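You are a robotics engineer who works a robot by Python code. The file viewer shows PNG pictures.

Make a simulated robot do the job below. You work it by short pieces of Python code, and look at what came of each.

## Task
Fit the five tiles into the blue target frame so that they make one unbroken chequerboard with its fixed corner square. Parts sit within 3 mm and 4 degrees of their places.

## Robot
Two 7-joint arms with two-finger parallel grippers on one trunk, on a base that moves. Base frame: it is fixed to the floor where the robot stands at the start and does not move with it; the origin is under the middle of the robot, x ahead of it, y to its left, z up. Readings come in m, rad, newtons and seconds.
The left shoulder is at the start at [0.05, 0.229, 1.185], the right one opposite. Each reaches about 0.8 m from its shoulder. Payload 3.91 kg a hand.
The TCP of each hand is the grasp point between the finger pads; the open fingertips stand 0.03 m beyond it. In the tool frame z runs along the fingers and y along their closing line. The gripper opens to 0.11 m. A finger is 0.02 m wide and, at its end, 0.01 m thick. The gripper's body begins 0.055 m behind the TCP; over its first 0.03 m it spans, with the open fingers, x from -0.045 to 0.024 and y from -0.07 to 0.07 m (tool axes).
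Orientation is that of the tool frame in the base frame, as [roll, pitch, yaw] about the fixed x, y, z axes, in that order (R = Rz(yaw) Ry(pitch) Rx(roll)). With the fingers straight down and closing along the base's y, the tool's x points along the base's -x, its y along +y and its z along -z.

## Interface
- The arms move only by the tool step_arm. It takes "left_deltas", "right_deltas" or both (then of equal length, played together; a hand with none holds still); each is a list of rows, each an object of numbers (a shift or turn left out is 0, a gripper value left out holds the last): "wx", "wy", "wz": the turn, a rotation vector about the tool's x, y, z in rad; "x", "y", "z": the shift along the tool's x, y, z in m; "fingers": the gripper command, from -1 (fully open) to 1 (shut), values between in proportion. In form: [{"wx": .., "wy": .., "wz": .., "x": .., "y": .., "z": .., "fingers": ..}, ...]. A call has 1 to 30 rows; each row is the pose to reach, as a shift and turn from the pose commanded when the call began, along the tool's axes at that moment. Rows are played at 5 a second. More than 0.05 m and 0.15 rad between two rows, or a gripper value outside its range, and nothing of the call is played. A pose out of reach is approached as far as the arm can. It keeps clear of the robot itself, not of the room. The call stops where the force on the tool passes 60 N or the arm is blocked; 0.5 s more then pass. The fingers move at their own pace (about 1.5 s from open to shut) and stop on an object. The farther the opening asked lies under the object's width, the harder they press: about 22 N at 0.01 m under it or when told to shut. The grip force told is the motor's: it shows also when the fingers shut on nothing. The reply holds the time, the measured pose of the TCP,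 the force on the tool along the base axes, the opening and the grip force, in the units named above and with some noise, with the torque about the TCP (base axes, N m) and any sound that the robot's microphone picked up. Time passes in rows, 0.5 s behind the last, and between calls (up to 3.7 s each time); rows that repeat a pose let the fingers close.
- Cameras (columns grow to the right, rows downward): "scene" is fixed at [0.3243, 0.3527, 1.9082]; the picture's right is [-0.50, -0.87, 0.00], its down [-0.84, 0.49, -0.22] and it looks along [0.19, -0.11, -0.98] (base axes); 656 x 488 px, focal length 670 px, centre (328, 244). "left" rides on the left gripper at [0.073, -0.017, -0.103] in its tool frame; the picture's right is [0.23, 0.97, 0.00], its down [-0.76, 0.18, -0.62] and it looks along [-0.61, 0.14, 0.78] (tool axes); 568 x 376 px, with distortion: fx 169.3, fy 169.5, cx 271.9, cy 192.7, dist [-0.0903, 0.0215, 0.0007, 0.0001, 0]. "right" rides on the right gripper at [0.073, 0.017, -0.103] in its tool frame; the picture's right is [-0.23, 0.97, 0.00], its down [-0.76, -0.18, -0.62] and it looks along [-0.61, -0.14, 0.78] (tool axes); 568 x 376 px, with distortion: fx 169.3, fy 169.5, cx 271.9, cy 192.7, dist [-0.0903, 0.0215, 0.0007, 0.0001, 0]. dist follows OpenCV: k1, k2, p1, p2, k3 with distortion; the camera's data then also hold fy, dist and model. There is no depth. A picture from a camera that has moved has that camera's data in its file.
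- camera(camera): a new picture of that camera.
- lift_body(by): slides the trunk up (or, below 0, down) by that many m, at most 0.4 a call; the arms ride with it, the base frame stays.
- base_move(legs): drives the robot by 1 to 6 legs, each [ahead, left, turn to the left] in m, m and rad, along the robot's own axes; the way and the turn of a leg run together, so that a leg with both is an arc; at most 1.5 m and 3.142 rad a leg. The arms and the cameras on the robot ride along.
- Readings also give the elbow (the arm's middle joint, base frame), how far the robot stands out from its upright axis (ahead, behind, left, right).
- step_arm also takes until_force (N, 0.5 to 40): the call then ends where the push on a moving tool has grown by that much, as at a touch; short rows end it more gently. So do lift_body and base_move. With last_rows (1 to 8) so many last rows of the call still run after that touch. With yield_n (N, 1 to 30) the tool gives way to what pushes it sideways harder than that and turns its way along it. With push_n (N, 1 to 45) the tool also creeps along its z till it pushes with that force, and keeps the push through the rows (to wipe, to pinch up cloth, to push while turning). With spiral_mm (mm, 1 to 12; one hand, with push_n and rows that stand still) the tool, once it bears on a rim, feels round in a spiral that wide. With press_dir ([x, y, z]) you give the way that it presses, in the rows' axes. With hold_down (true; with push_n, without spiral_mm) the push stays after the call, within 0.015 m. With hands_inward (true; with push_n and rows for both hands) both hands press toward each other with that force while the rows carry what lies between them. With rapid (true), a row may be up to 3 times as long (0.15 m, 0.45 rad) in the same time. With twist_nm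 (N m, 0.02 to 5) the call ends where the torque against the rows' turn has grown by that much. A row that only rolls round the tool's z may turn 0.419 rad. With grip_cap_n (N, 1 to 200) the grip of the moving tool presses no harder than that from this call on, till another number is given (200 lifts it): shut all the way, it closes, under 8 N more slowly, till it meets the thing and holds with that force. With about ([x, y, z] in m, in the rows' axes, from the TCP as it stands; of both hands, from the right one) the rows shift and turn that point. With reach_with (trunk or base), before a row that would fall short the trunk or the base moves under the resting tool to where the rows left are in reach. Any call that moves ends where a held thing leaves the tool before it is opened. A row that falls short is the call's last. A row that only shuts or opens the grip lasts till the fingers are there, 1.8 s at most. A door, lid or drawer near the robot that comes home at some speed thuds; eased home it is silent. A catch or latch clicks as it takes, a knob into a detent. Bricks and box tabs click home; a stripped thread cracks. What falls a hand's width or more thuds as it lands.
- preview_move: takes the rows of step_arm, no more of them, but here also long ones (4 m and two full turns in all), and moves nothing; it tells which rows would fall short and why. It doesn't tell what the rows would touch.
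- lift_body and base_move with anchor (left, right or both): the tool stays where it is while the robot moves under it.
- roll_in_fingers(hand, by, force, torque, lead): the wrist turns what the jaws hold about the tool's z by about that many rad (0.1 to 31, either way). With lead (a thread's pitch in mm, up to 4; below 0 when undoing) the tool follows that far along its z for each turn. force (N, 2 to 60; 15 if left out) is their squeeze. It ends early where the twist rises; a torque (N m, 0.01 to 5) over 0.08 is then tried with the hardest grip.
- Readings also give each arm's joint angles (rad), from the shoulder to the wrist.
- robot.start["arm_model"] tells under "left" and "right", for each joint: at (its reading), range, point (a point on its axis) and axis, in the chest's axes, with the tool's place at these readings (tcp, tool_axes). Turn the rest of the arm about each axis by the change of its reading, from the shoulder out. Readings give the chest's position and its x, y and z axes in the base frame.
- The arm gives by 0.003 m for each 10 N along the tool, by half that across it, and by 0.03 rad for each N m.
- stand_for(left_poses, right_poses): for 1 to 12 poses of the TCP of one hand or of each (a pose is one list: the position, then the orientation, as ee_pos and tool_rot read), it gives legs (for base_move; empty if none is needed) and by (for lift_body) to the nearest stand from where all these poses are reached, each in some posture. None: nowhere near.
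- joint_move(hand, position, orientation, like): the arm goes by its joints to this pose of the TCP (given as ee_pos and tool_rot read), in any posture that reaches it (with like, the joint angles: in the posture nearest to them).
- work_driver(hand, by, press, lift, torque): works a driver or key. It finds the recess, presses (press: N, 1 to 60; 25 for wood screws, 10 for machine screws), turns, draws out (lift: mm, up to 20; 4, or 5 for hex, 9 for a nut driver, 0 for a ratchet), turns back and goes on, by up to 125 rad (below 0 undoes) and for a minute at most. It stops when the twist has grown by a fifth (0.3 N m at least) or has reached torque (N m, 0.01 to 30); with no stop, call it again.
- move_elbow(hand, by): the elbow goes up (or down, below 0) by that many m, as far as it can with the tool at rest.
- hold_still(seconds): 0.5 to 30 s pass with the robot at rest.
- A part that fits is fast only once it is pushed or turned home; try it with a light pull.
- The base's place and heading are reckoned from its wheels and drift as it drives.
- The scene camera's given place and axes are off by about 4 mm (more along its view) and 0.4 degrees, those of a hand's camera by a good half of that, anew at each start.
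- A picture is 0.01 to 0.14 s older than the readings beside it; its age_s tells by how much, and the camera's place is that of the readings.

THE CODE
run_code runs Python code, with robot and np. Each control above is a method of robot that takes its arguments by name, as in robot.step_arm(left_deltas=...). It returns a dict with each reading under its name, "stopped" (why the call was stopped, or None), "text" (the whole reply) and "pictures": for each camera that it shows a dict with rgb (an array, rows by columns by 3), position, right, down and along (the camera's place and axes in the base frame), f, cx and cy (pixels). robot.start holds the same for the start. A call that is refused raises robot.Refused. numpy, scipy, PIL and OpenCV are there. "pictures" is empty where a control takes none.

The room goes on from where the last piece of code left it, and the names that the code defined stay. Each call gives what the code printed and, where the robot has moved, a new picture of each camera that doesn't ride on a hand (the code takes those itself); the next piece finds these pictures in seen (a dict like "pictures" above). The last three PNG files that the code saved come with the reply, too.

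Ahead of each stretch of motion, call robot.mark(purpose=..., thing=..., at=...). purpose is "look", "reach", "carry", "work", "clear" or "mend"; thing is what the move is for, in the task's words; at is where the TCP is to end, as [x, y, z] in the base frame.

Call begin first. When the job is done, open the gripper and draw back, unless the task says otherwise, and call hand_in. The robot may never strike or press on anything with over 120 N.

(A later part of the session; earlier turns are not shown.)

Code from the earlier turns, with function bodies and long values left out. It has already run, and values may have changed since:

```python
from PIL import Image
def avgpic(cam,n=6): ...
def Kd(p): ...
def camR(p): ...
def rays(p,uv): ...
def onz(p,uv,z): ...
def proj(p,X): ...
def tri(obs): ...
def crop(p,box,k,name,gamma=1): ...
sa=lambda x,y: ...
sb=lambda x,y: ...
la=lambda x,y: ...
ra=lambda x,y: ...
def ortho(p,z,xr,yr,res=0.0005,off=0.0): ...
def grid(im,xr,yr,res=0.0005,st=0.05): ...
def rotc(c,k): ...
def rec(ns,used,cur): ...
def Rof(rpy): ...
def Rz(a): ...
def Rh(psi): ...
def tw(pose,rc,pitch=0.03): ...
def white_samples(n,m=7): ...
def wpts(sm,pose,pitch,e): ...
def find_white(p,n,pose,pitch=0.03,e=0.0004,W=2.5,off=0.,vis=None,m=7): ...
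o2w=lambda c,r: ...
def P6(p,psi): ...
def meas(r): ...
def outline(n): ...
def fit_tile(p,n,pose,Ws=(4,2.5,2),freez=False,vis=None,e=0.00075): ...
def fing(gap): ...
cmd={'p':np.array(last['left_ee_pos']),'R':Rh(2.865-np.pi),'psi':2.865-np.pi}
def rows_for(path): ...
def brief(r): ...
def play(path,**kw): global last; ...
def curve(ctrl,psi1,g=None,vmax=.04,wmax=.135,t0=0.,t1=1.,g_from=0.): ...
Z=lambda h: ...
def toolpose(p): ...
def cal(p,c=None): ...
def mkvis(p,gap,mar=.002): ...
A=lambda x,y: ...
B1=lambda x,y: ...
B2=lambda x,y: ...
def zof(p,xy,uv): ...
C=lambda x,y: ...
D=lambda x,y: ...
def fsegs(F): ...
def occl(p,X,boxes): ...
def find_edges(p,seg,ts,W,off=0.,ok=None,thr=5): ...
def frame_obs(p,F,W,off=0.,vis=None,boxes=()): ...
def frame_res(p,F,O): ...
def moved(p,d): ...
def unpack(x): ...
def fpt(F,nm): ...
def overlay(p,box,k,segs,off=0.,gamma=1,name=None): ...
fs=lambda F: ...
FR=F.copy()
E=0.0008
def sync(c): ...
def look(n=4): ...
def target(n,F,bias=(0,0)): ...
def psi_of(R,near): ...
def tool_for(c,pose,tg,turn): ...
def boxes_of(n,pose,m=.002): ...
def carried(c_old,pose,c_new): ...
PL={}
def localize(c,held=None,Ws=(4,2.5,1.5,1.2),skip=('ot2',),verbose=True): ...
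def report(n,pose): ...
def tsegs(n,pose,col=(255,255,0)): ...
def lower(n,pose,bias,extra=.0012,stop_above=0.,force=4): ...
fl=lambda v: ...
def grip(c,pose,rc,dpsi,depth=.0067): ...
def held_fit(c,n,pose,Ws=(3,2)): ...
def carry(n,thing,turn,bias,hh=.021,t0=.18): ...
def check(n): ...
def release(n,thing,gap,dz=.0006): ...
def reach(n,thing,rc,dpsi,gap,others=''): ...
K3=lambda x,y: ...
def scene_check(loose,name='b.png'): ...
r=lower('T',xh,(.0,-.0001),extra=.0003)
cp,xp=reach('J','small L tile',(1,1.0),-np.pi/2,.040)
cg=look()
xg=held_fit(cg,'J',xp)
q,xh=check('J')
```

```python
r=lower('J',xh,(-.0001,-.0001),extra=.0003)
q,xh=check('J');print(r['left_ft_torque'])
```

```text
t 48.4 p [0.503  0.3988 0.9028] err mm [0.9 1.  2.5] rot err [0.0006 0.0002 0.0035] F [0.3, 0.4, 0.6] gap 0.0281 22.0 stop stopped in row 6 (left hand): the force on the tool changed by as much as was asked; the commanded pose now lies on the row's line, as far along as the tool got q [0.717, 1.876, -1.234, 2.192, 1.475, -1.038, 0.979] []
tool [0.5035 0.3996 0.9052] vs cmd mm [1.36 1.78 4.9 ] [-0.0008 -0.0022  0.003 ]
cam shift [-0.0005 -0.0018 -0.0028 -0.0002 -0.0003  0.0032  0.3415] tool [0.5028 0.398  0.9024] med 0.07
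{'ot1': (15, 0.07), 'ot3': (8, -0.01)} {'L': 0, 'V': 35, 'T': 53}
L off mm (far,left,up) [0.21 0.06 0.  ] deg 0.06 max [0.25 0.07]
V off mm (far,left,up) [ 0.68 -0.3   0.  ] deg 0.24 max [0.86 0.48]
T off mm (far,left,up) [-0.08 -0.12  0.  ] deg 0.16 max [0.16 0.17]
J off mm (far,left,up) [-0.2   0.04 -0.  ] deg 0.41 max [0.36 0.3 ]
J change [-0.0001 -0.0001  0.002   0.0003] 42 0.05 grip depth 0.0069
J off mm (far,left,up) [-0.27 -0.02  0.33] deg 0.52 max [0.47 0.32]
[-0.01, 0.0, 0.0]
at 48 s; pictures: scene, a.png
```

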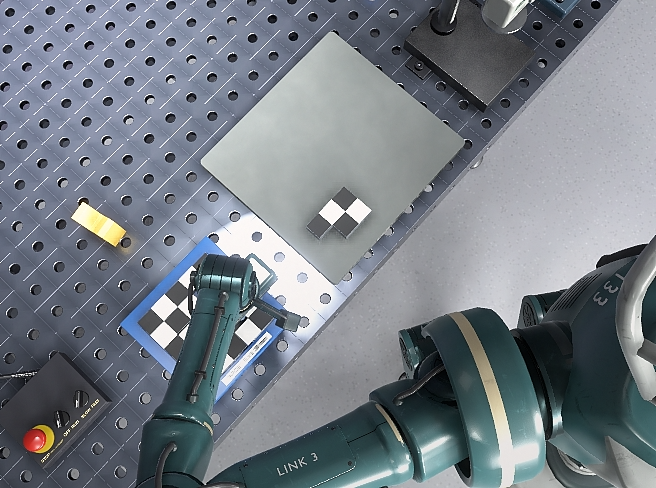

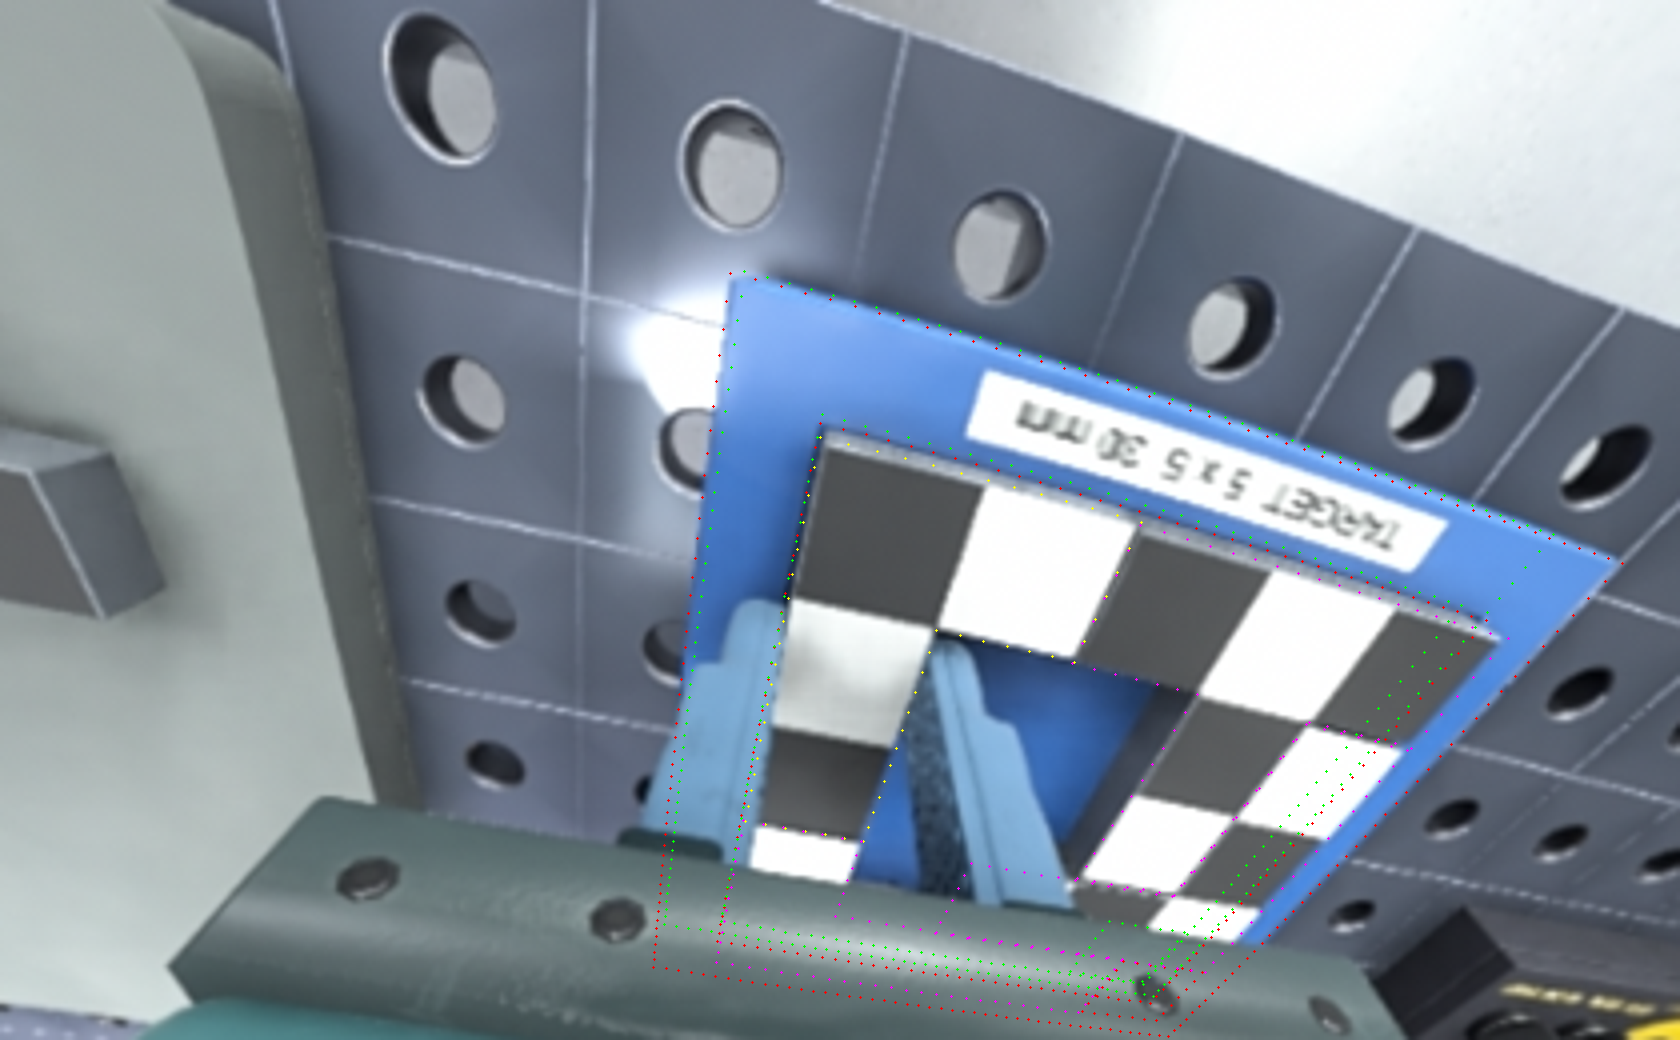

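```python
release('J','small L tile',.038,dz=.0015)
cp,xp=reach('P','P tile',(.12,1),0,.100)
```

```text
t 48.9 p [0.5029 0.3988 0.9028] err mm [0.8 1.  1. ] rot err [0.0006 0.0002 0.0035] F [0.0, -0.6, -0.2] gap 0.0383 0.1 stop None q [0.717, 1.876, -1.234, 2.192, 1.475, -1.04, 0.979] []
9 every row is in reach
t 51.2 p [0.5617 0.2142 0.9336] err mm [1.1 1.5 1.1] rot err [ 0.0021 -0.0014  0.0045] F [-0.7, -0.4, -0.5] gap 0.1001 0.1 stop None q [0.841, 1.189, -0.965, 2.173, 1.312, -1.642, 1.487] []
tool [0.5603 0.213  0.9349] vs cmd mm [-0.35  0.22  2.41] [ 0.0012 -0.002   0.005 ]
P [0.555  0.243  0.3111 0.8871 0.3205] [0.0002 0.0005 0.     0.0001] 56 0.08145577865123899
at 51 s; pictures: scene, a.png
```

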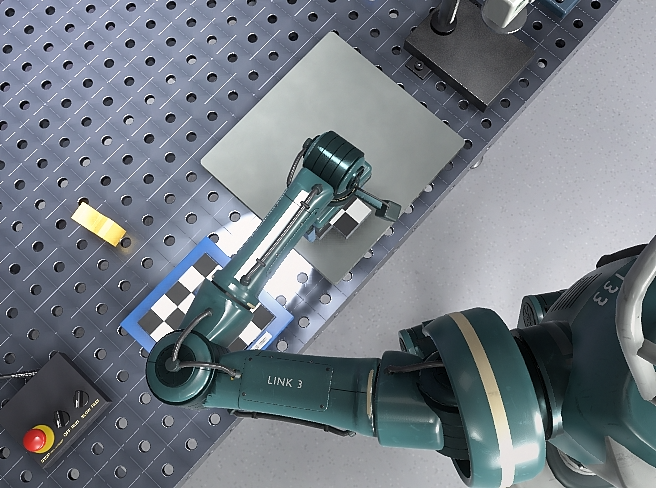

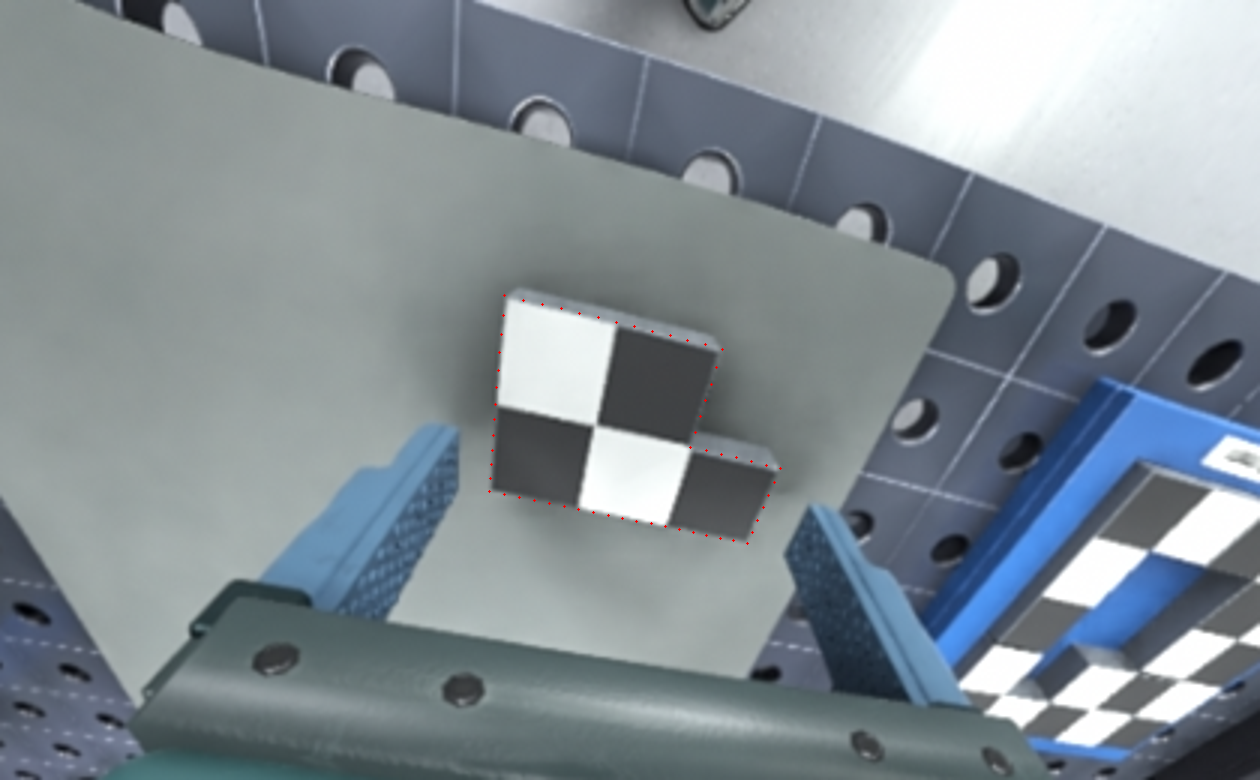

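```python
grip(cp,xp,(.12,1),0,depth=.0047)
cg=look();xg=held_fit(cg,'P',xp)
overlay(cg,(60,0,480,260),3,tsegs('P',xg,(255,0,0)),name='b.png')
assert abs(cg['gap']-.0883)<.0012 and np.abs(xg-xp)[[0,1,3]].max()<.004
carry('P','P tile',-np.pi/2,(-.0007,0),hh=.0195,t0=.12)
q,xh=check('P')
```

```text
delta [ 0.0004  0.0003 -0.0225] -0.005
t 53.0 p [0.5619 0.2144 0.91  ] err mm [0.8 1.4 0. ] rot err [ 0.0006 -0.004   0.0005] F [-0.2, -0.8, 1.5] gap 0.0885 21.7 stop None q [0.798, 1.182, -0.991, 2.15, 1.26, -1.59, 1.466] []
tool [0.5617 0.2136 0.9114] vs cmd mm [0.62 0.55 1.47] [ 0.0004 -0.0036  0.0006]
P change [ 0.0005  0.0005 -0.0016 -0.0007] 56 0.07 grip depth 0.0049
[[-0.0, 0.0, 3.0, 0.31], [-0.0, 0.0, 12.0, 0.3], [-0.0, 1.0, 27.0, 0.24], [-3.0, 14.0, 42.0, 0.11], [-7.0, 39.0, 48.0, -0.03], [-12.0, 65.0, 51.0, -0.17], [-16.0, 92.0, 52.0, -0.31], [-21.0, 118.0, 52.0, -0.45], [-26.0, 145.0, 51.0, -0.59], [-30.0, 171.0, 49.0, -0.73], [-35.0, 197.0, 44.0, -0.87], [-38.0, 216.0, 37.0, -1.01], [-40.0, 225.0, 26.0, -1.15], [-40.0, 226.0, 17.0, -1.25], [-40.0, 226.0, 14.0, -1.26]]
every row is in reach
t 56.4 p [0.5225 0.4382 0.925 ] err mm [ 1.6 -0.4  1.4] rot err [-0.0014 -0.0021  0.0064] F [-0.6, 0.1, -1.1] gap 0.0885 21.5 stop None q [0.742, 1.922, -1.201, 2.068, 1.607, -1.075, -0.794] []
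tool [0.5206 0.4393 0.9254] vs cmd mm [-0.31  0.7   1.79] [-0.0013  0.0014  0.003 ]
cam shift [ 0.0007  0.0009 -0.0009 -0.0036 -0.0016  0.0021  0.3528] tool [0.5216 0.4399 0.9248] med 0.1
{'ot0': (17, 0.1), 'st0': (6, -0.14), 'ot1': (5, -0.22), 'st1': (6, 0.27), 'ot3': (19, 0.09)} {'L': 51, 'V': 62, 'T': 48, 'J': 24}
L off mm (far,left,up) [0.59 0.37 0.  ] deg 0.16 max [0.69 0.39]
V off mm (far,left,up) [ 1.19 -0.05  0.  ] deg 0.21 max [1.35 0.2 ]
T off mm (far,left,up) [ 0.3  -0.08  0.  ] deg 0.14 max [0.37 0.12]
J off mm (far,left,up) [-0.19 -0.18  0.  ] deg 0.18 max [0.26 0.25]
P off mm (far,left,up) [ 0.3   0.91 20.62] deg 0.3 max [0.36 1.1 ]
P change [-0.0001  0.0001  0.0003  0.0004] 55 0.06 grip depth 0.0053
P off mm (far,left,up) [ 0.24  1.07 20.98] deg 0.31 max [0.31 1.26]
at 56 s; pictures: scene, b.png, a.png
```

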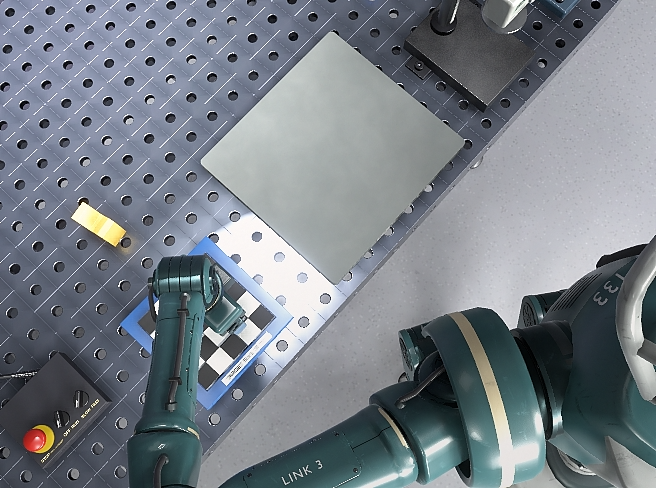

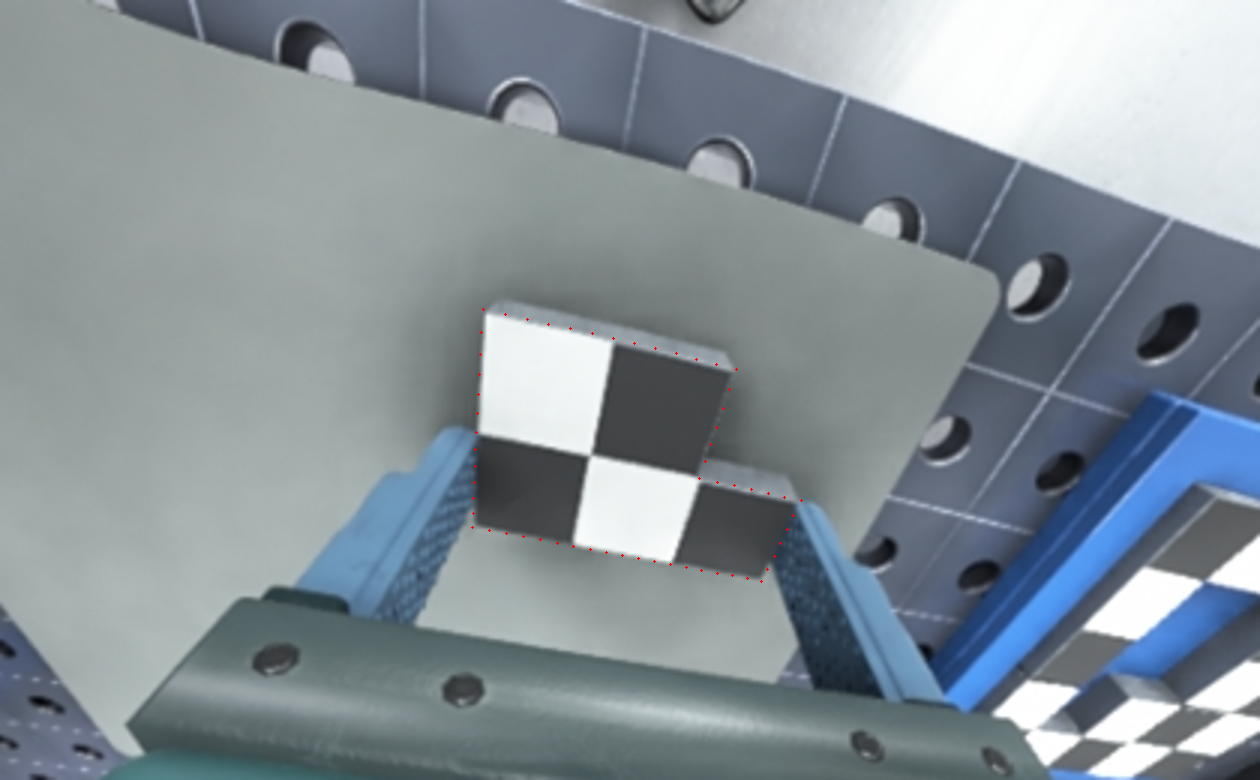

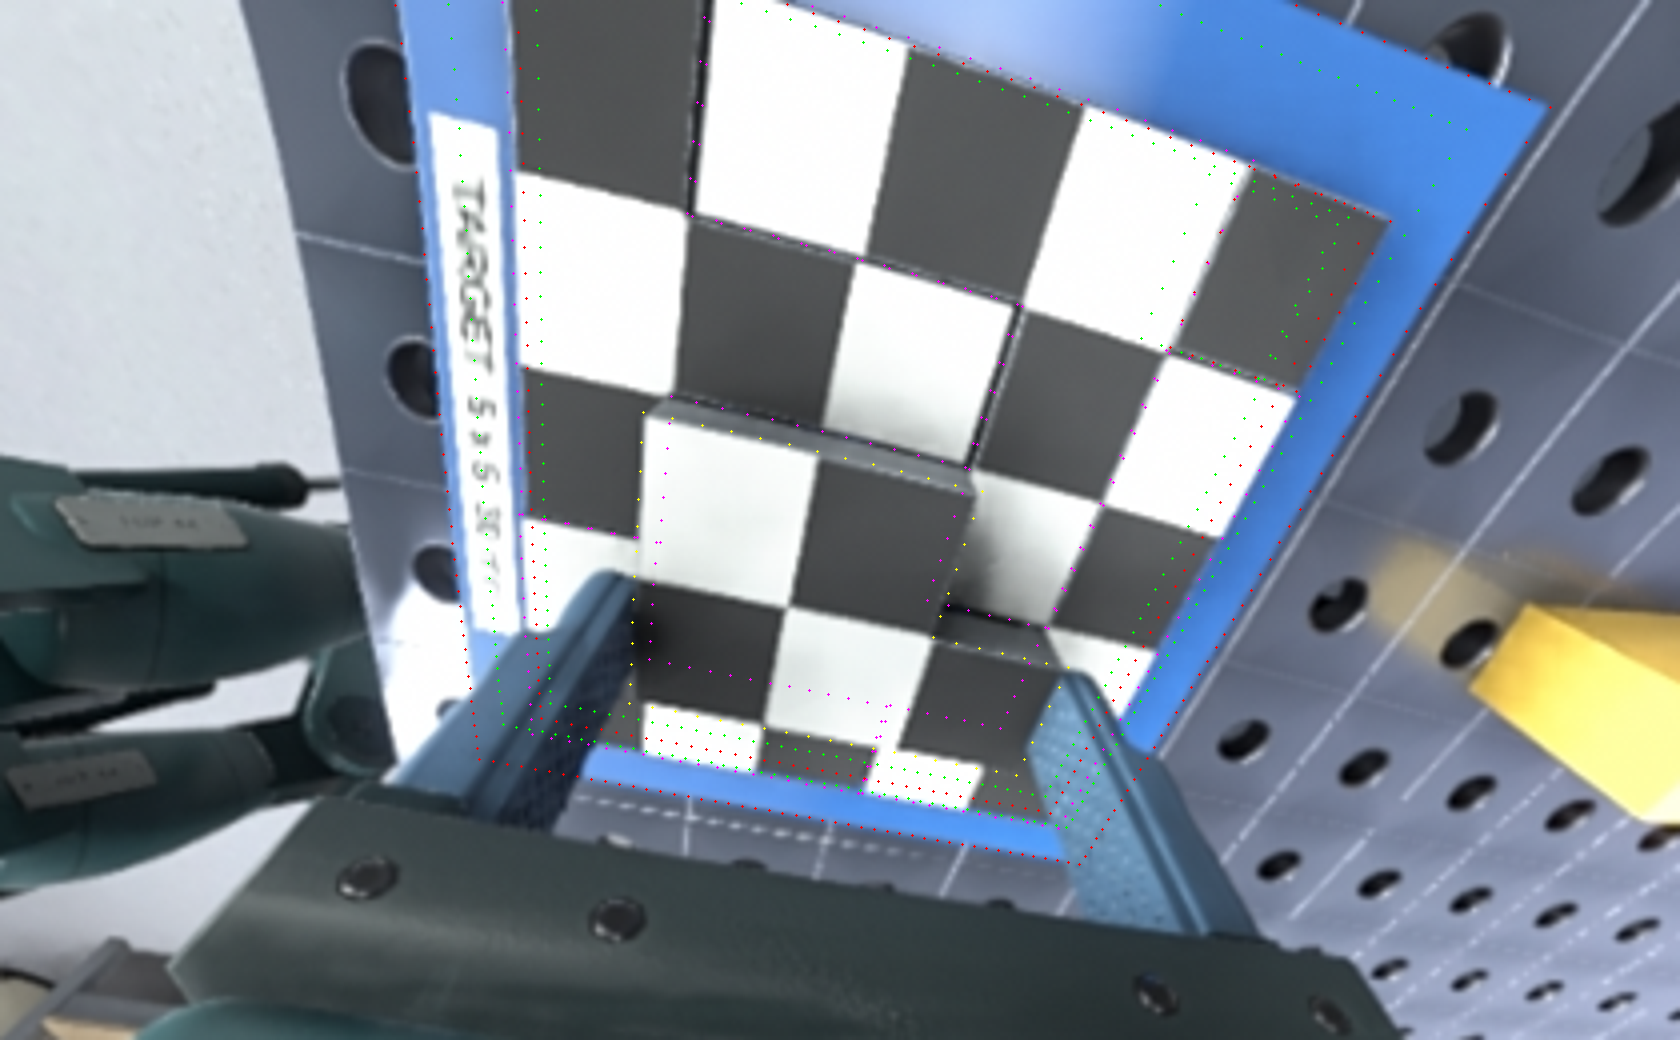

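```python
PL.update(q['placed'])
r=lower('P',xh,(.0003,.0),extra=0,stop_above=.0060,force=3)
q,xh=check('P');print(r['left_ft_torque'])
```

```text
t 58.0 p [0.5226 0.4399 0.911 ] err mm [1.3 2.3 2.3] rot err [-0.0018 -0.001   0.0008] F [0.6, -1.0, 0.2] gap 0.0885 22.0 stop stopped in row 4 (left hand): the force on the tool changed by as much as was asked; the commanded pose now lies on the row's line, as far along as the tool got q [0.723, 1.899, -1.223, 2.058, 1.58, -1.042, -0.787] []
tool [0.5217 0.4385 0.9113] vs cmd mm [0.42 0.99 2.64] [-0.001  -0.0009  0.002 ]
cam shift [-0.0003  0.0009 -0.0011 -0.0023  0.0003 -0.      0.3456] tool [0.5213 0.4392 0.9104] med 0.07
{'ot0': (17, -0.52), 'st0': (6, -0.02), 'ot1': (2, -0.38), 'st1': (6, 0.21)} {'L': 57, 'V': 59, 'T': 49, 'J': 26}
L off mm (far,left,up) [0.33 0.44 0.  ] deg 0.1 max [0.39 0.45]
V off mm (far,left,up) [1.11 0.05 0.  ] deg 0.15 max [1.23 0.1 ]
T off mm (far,left,up) [0.21 0.11 0.  ] deg 0.11 max [0.27 0.19]
J off mm (far,left,up) [-0.36  0.17  0.  ] deg 0.08 max [0.39 0.22]
P off mm (far,left,up) [-0.07  0.45  6.22] deg -0.2 max [0.11 0.53]
P change [-0.0001  0.0002  0.0001  0.0005] 56 0.08 grip depth 0.0054
P off mm (far,left,up) [-0.12  0.69  6.72] deg -0.19 max [0.16 0.77]
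[0.0, -0.04, -0.01]
at 58 s; pictures: scene, a.png
```

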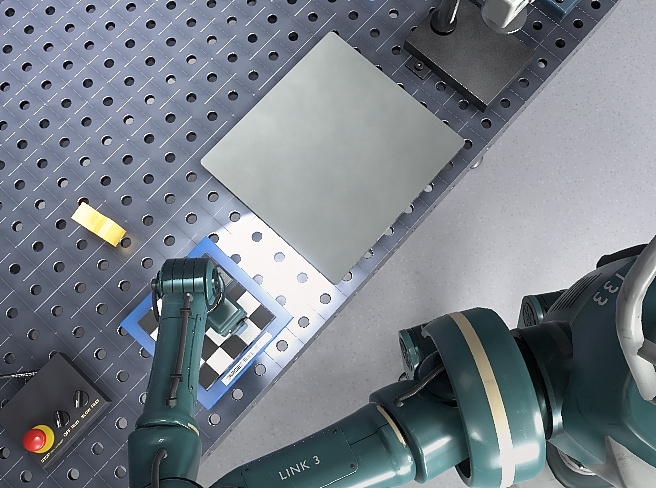

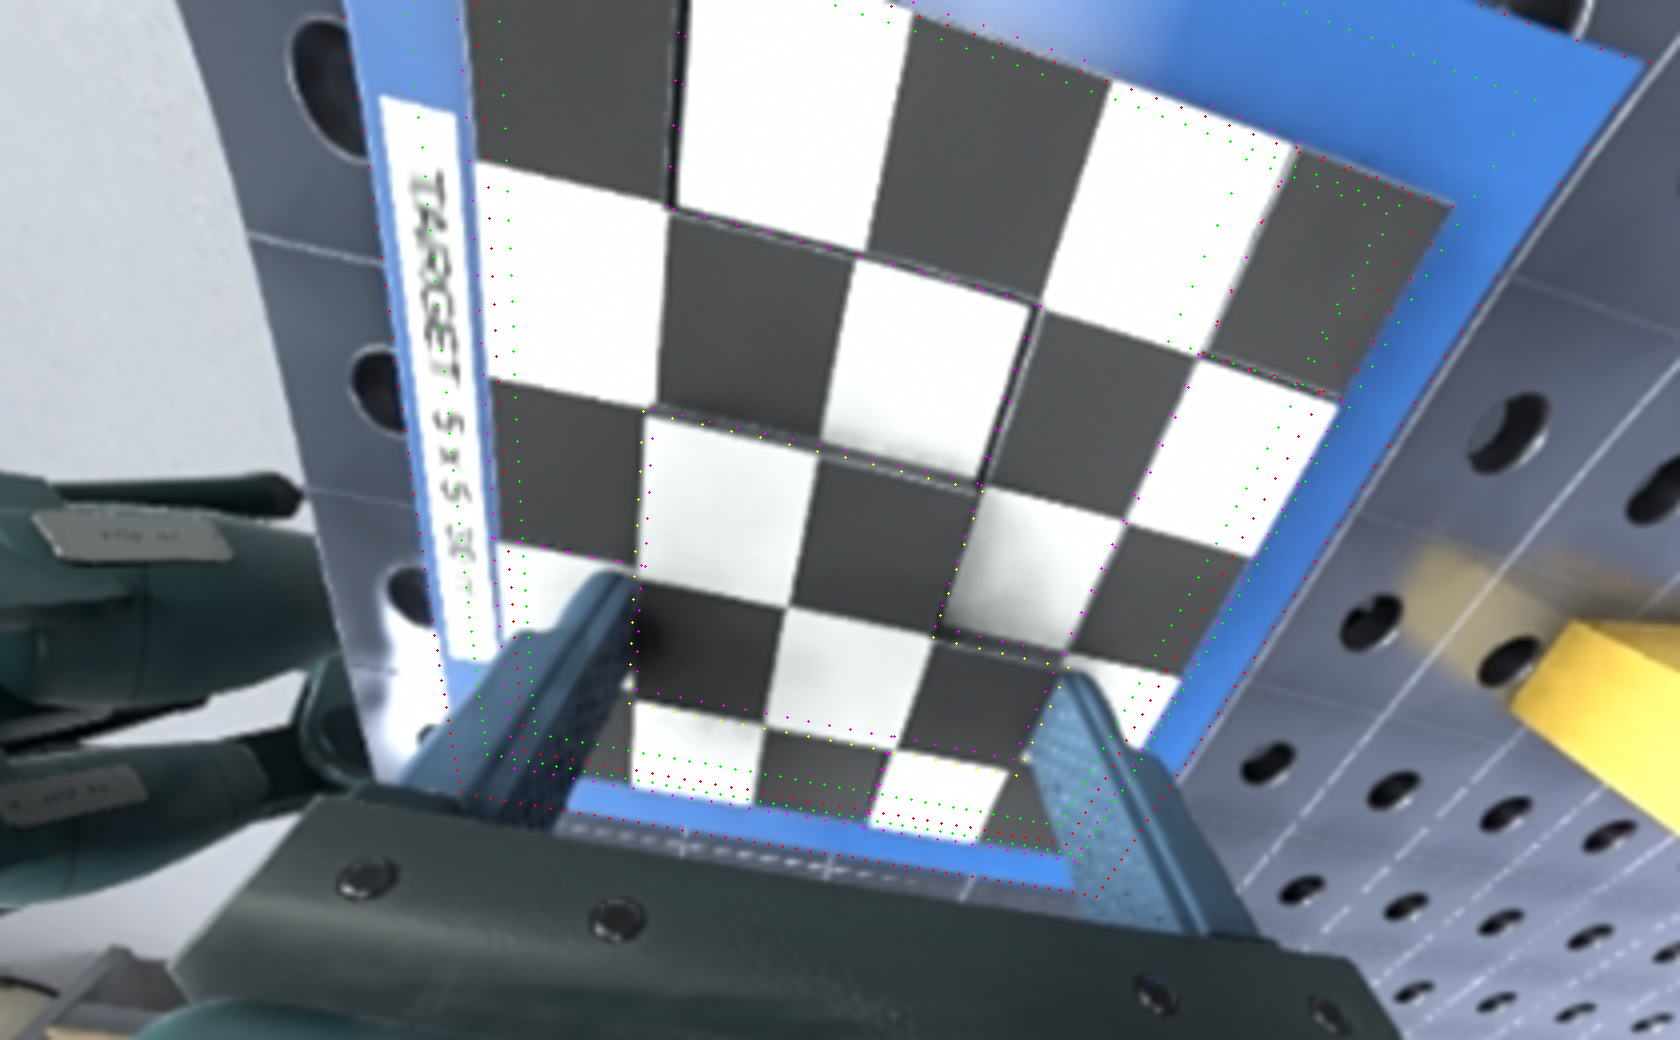

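```python
release('P','P tile',.094,dz=.001)
c=look();q=localize(c)
for n in PL:
    x,k,m=fit_tile(q,n,q['placed'][n],Ws=(2.5,1.5),freez=True,vis=mkvis(q,q['gap']),e=E);report(n,x[:4]);print('   ',k,m.round(2))
crop(q,(60,0,480,260),4,'a.png');
```

```text
t 58.5 p [0.5226 0.44   0.911 ] err mm [1.3 2.4 1.3] rot err [-0.0018 -0.001   0.0008] F [-0.2, 0.5, 0.7] gap 0.0943 0.0 stop None q [0.724, 1.899, -1.223, 2.058, 1.58, -1.042, -0.787] []
tool [0.5217 0.4385 0.9113] vs cmd mm [0.42 0.99 1.64] [-0.001  -0.0009  0.002 ]
cam shift [-0.0005  0.0011 -0.001  -0.0032  0.0002 -0.0008  0.34  ] tool [0.5212 0.4393 0.9105] med 0.07
{'ot0': (16, -0.45), 'st0': (6, 0.04), 'ot1': (2, -0.38), 'st1': (6, 0.12)} {'L': 66, 'V': 74, 'T': 56, 'J': 35, 'P': 56}
L off mm (far,left,up) [0.51 0.44 0.  ] deg 0.02 max [0.52 0.44]
V off mm (far,left,up) [1.03 0.13 0.  ] deg 0.1 max [1.1  0.16]
T off mm (far,left,up) [0.11 0.24 0.  ] deg 0.13 max [0.17 0.33]
J off mm (far,left,up) [-0.53  0.19  0.  ] deg -0.01 max [0.53 0.19]
P off mm (far,left,up) [-0.23  0.7   0.  ] deg -0.34 max [0.3  0.84]
L off mm (far,left,up) [0.5  0.43 0.01] deg 0.01 max [0.5  0.43]
    63 0.09
V off mm (far,left,up) [1.03 0.13 0.02] deg 0.09 max [1.09 0.16]
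    76 0.09
T off mm (far,left,up) [0.12 0.25 0.11] deg 0.13 max [0.19 0.35]
    56 0.09
J off mm (far,left,up) [-0.64 -0.31 -0.71] deg -0.08 max [0.66 0.36]
    34 0.08
P off mm (far,left,up) [-0.24  0.64 -0.1 ] deg -0.39 max [0.32 0.81]
    56 0.1
at 59 s; pictures: scene, a.png
```

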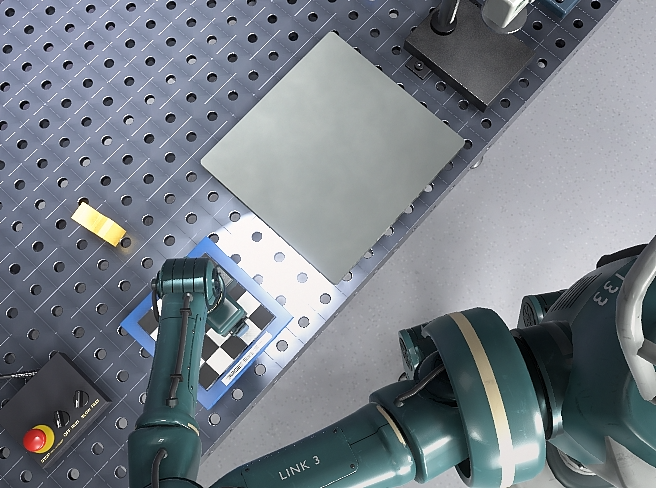

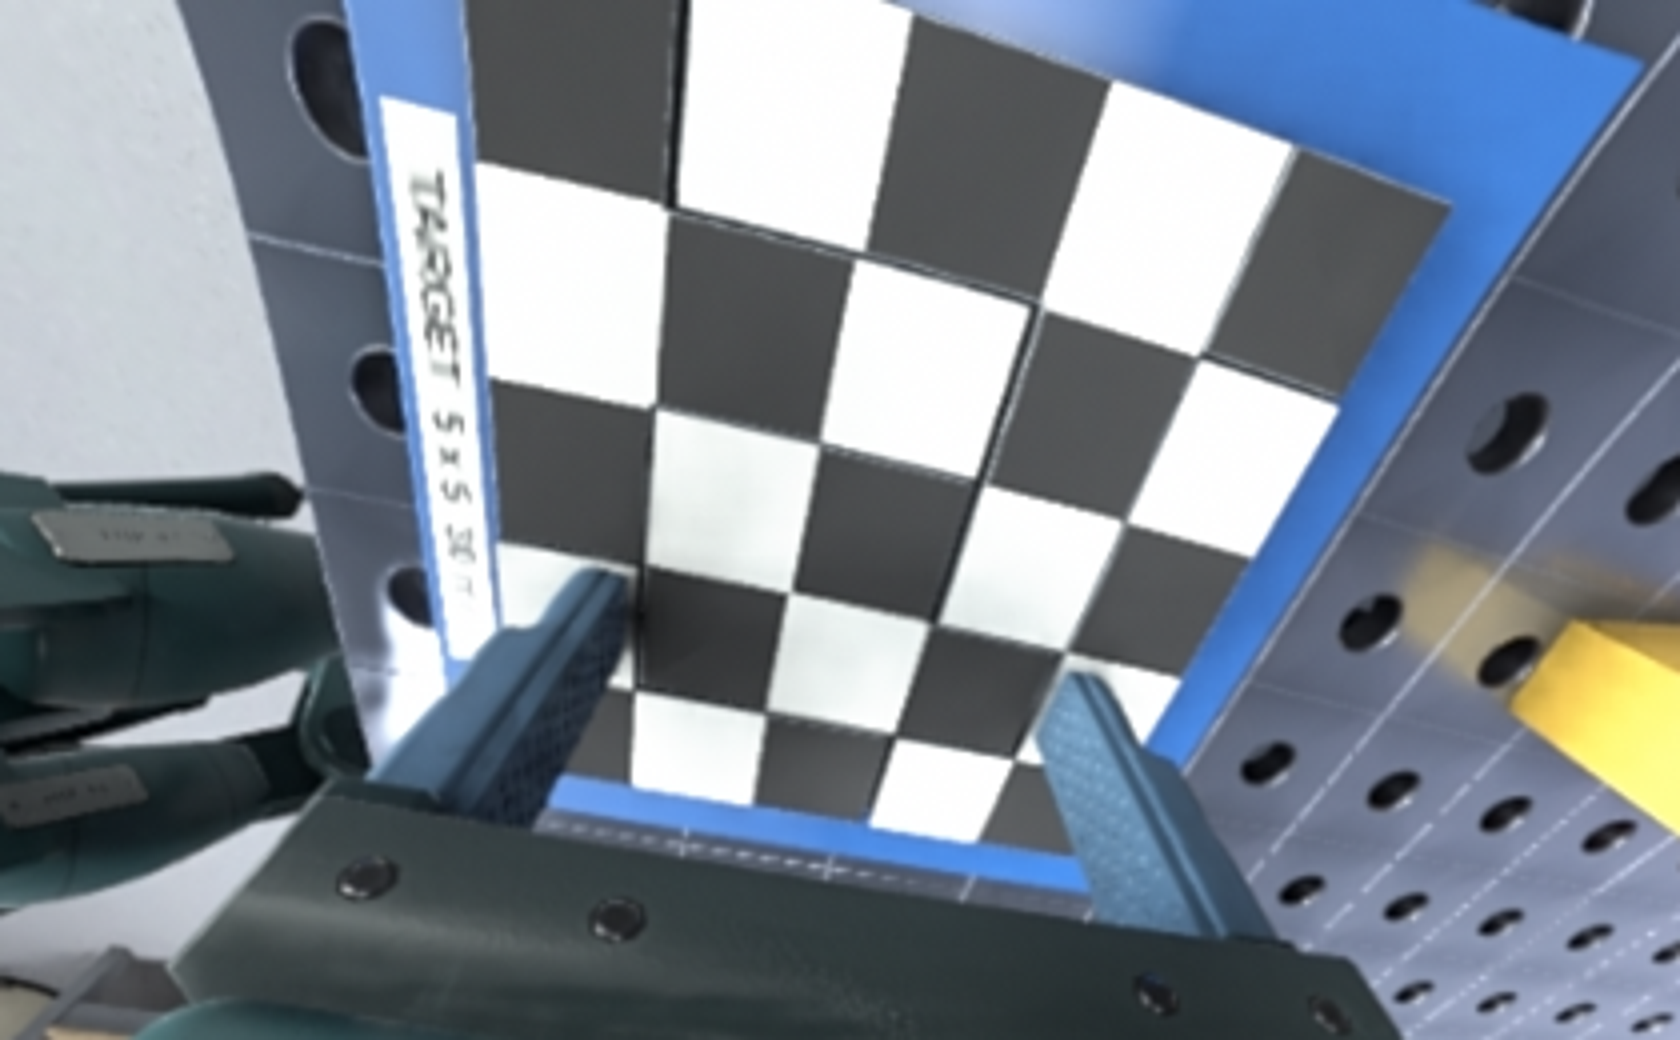

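```python
PL.update(q['placed'])
e_=cmd['p']+Z(.16)
robot.mark(purpose='clear',thing='chequerboard in the blue target frame',at=fl(e_))
play(curve([e_],cmd['psi'],-1.,g_from=.3))
c=look();q=localize(c)
for n in PL:
    x,k,m=fit_tile(q,n,q['placed'][n],Ws=(2.5,1.5),freez=True,vis=mkvis(q,q['gap']),e=E);report(n,x[:4])
xr=(0.36,0.67);yr=(0.31,0.62)
Image.fromarray(ortho(q,FR[3]+FR[8],xr,yr,res=.0004)).save('a.png');crop(q,(0,0,568,376),2,'b.png');
```

```text
t 60.1 p [0.5203 0.4375 1.0711] err mm [-1.  -0.1  1.4] rot err [-0.0018 -0.001   0.0008] F [0.1, -0.6, -0.5] gap 0.1099 0.1 stop None q [0.841, 2.065, -0.841, 2.072, 1.883, -1.47, -0.878] []
tool [0.521  0.4368 1.0709] vs cmd mm [-0.29 -0.76  1.23] [-0.0022 -0.001   0.0015]
cam shift [ 0.0004  0.0015  0.0003 -0.0002  0.0001 -0.0008  0.3655] tool [0.5214 0.4382 1.0712] med 0.07
{'ot0': (24, -0.0), 'st0': (6, 0.0), 'ot1': (22, 0.06), 'st1': (6, -0.34), 'ot3': (22, 0.1)} {'L': 84, 'V': 84, 'T': 56, 'J': 56, 'P': 56}
L off mm (far,left,up) [0.51 0.23 0.  ] deg 0.02 max [0.52 0.23]
V off mm (far,left,up) [ 1.04 -0.2   0.  ] deg 0.19 max [1.18 0.34]
T off mm (far,left,up) [-0.05  0.02  0.  ] deg 0.03 max [0.06 0.04]
J off mm (far,left,up) [-0.52 -0.06  0.  ] deg 0.03 max [0.53 0.07]
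P off mm (far,left,up) [-0.43  0.63  0.  ] deg -0.36 max [0.51 0.78]
L off mm (far,left,up) [0.49 0.24 0.05] deg 0.01 max [0.5  0.24]
V off mm (far,left,up) [ 0.98 -0.19  0.77] deg 0.2 max [1.12 0.34]
T off mm (far,left,up) [-0.05  0.01 -0.13] deg -0.01 max [0.05 0.02]
J off mm (far,left,up) [-0.52 -0.09 -0.11] deg 0.06 max [0.55 0.12]
P off mm (far,left,up) [-0.44  0.92  1.62] deg -0.39 max [0.52 1.08]
at 60 s; pictures: scene, a.png, b.png
```

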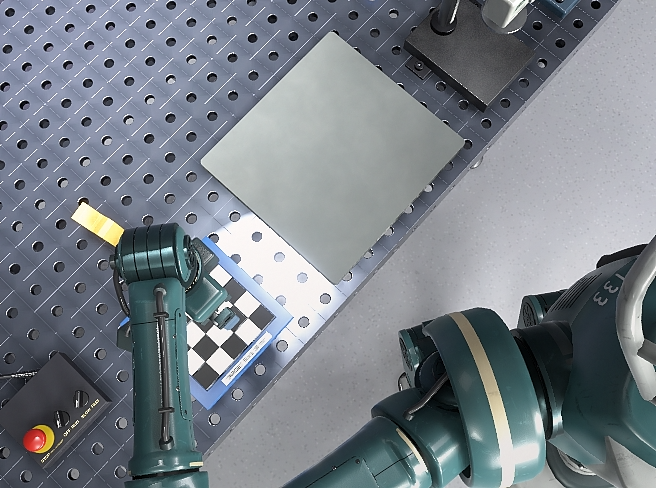

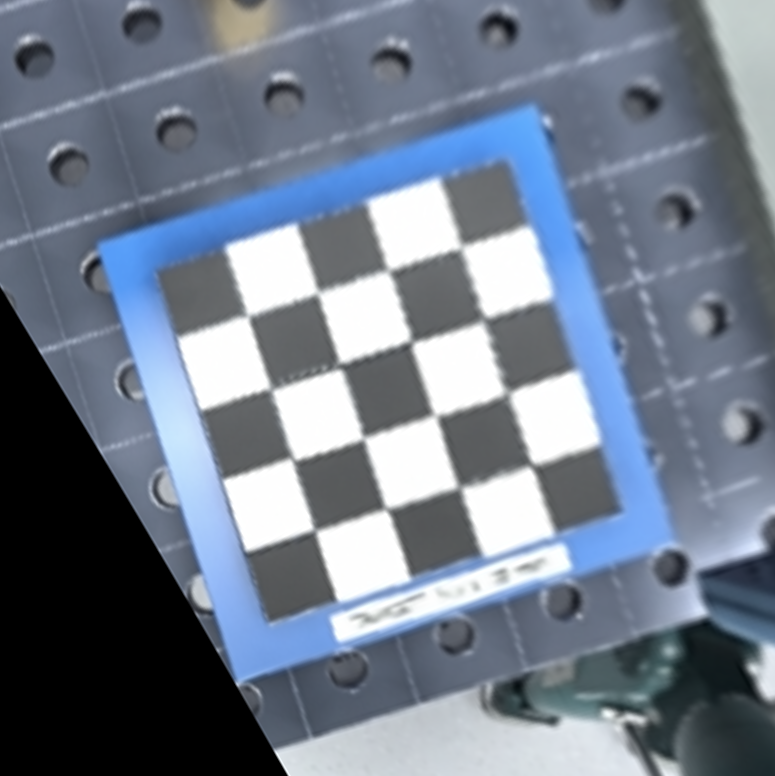

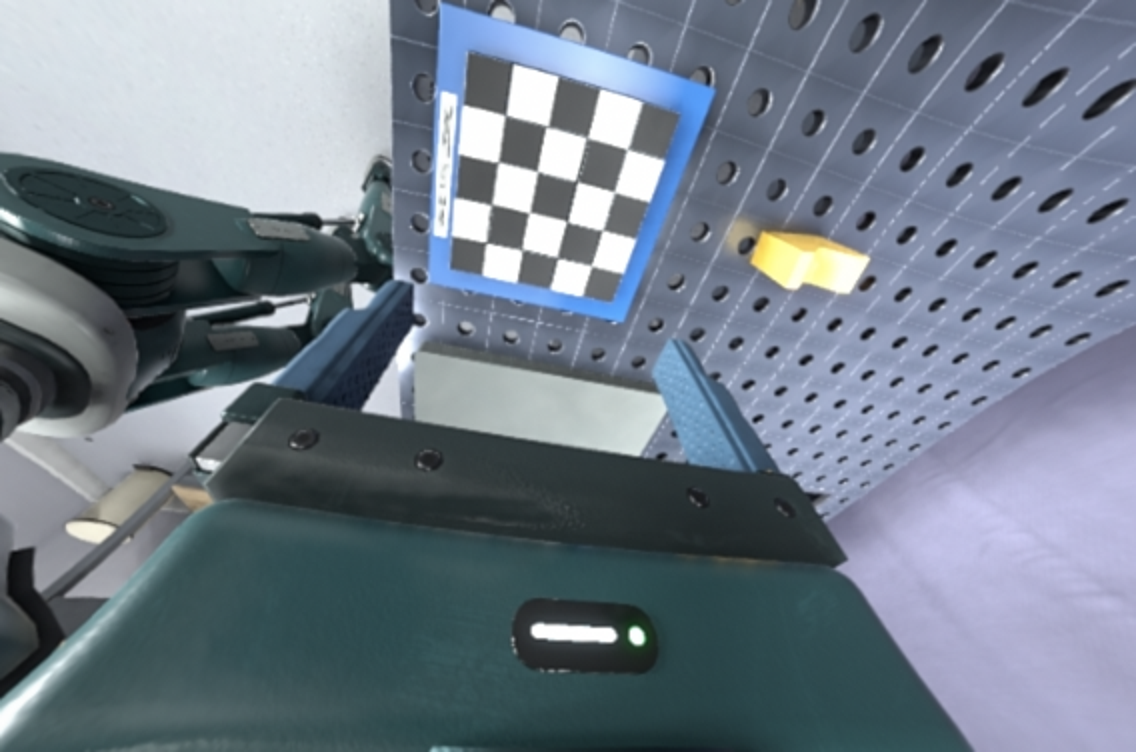

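Request:
hand_in()

```text
Handed in.
```

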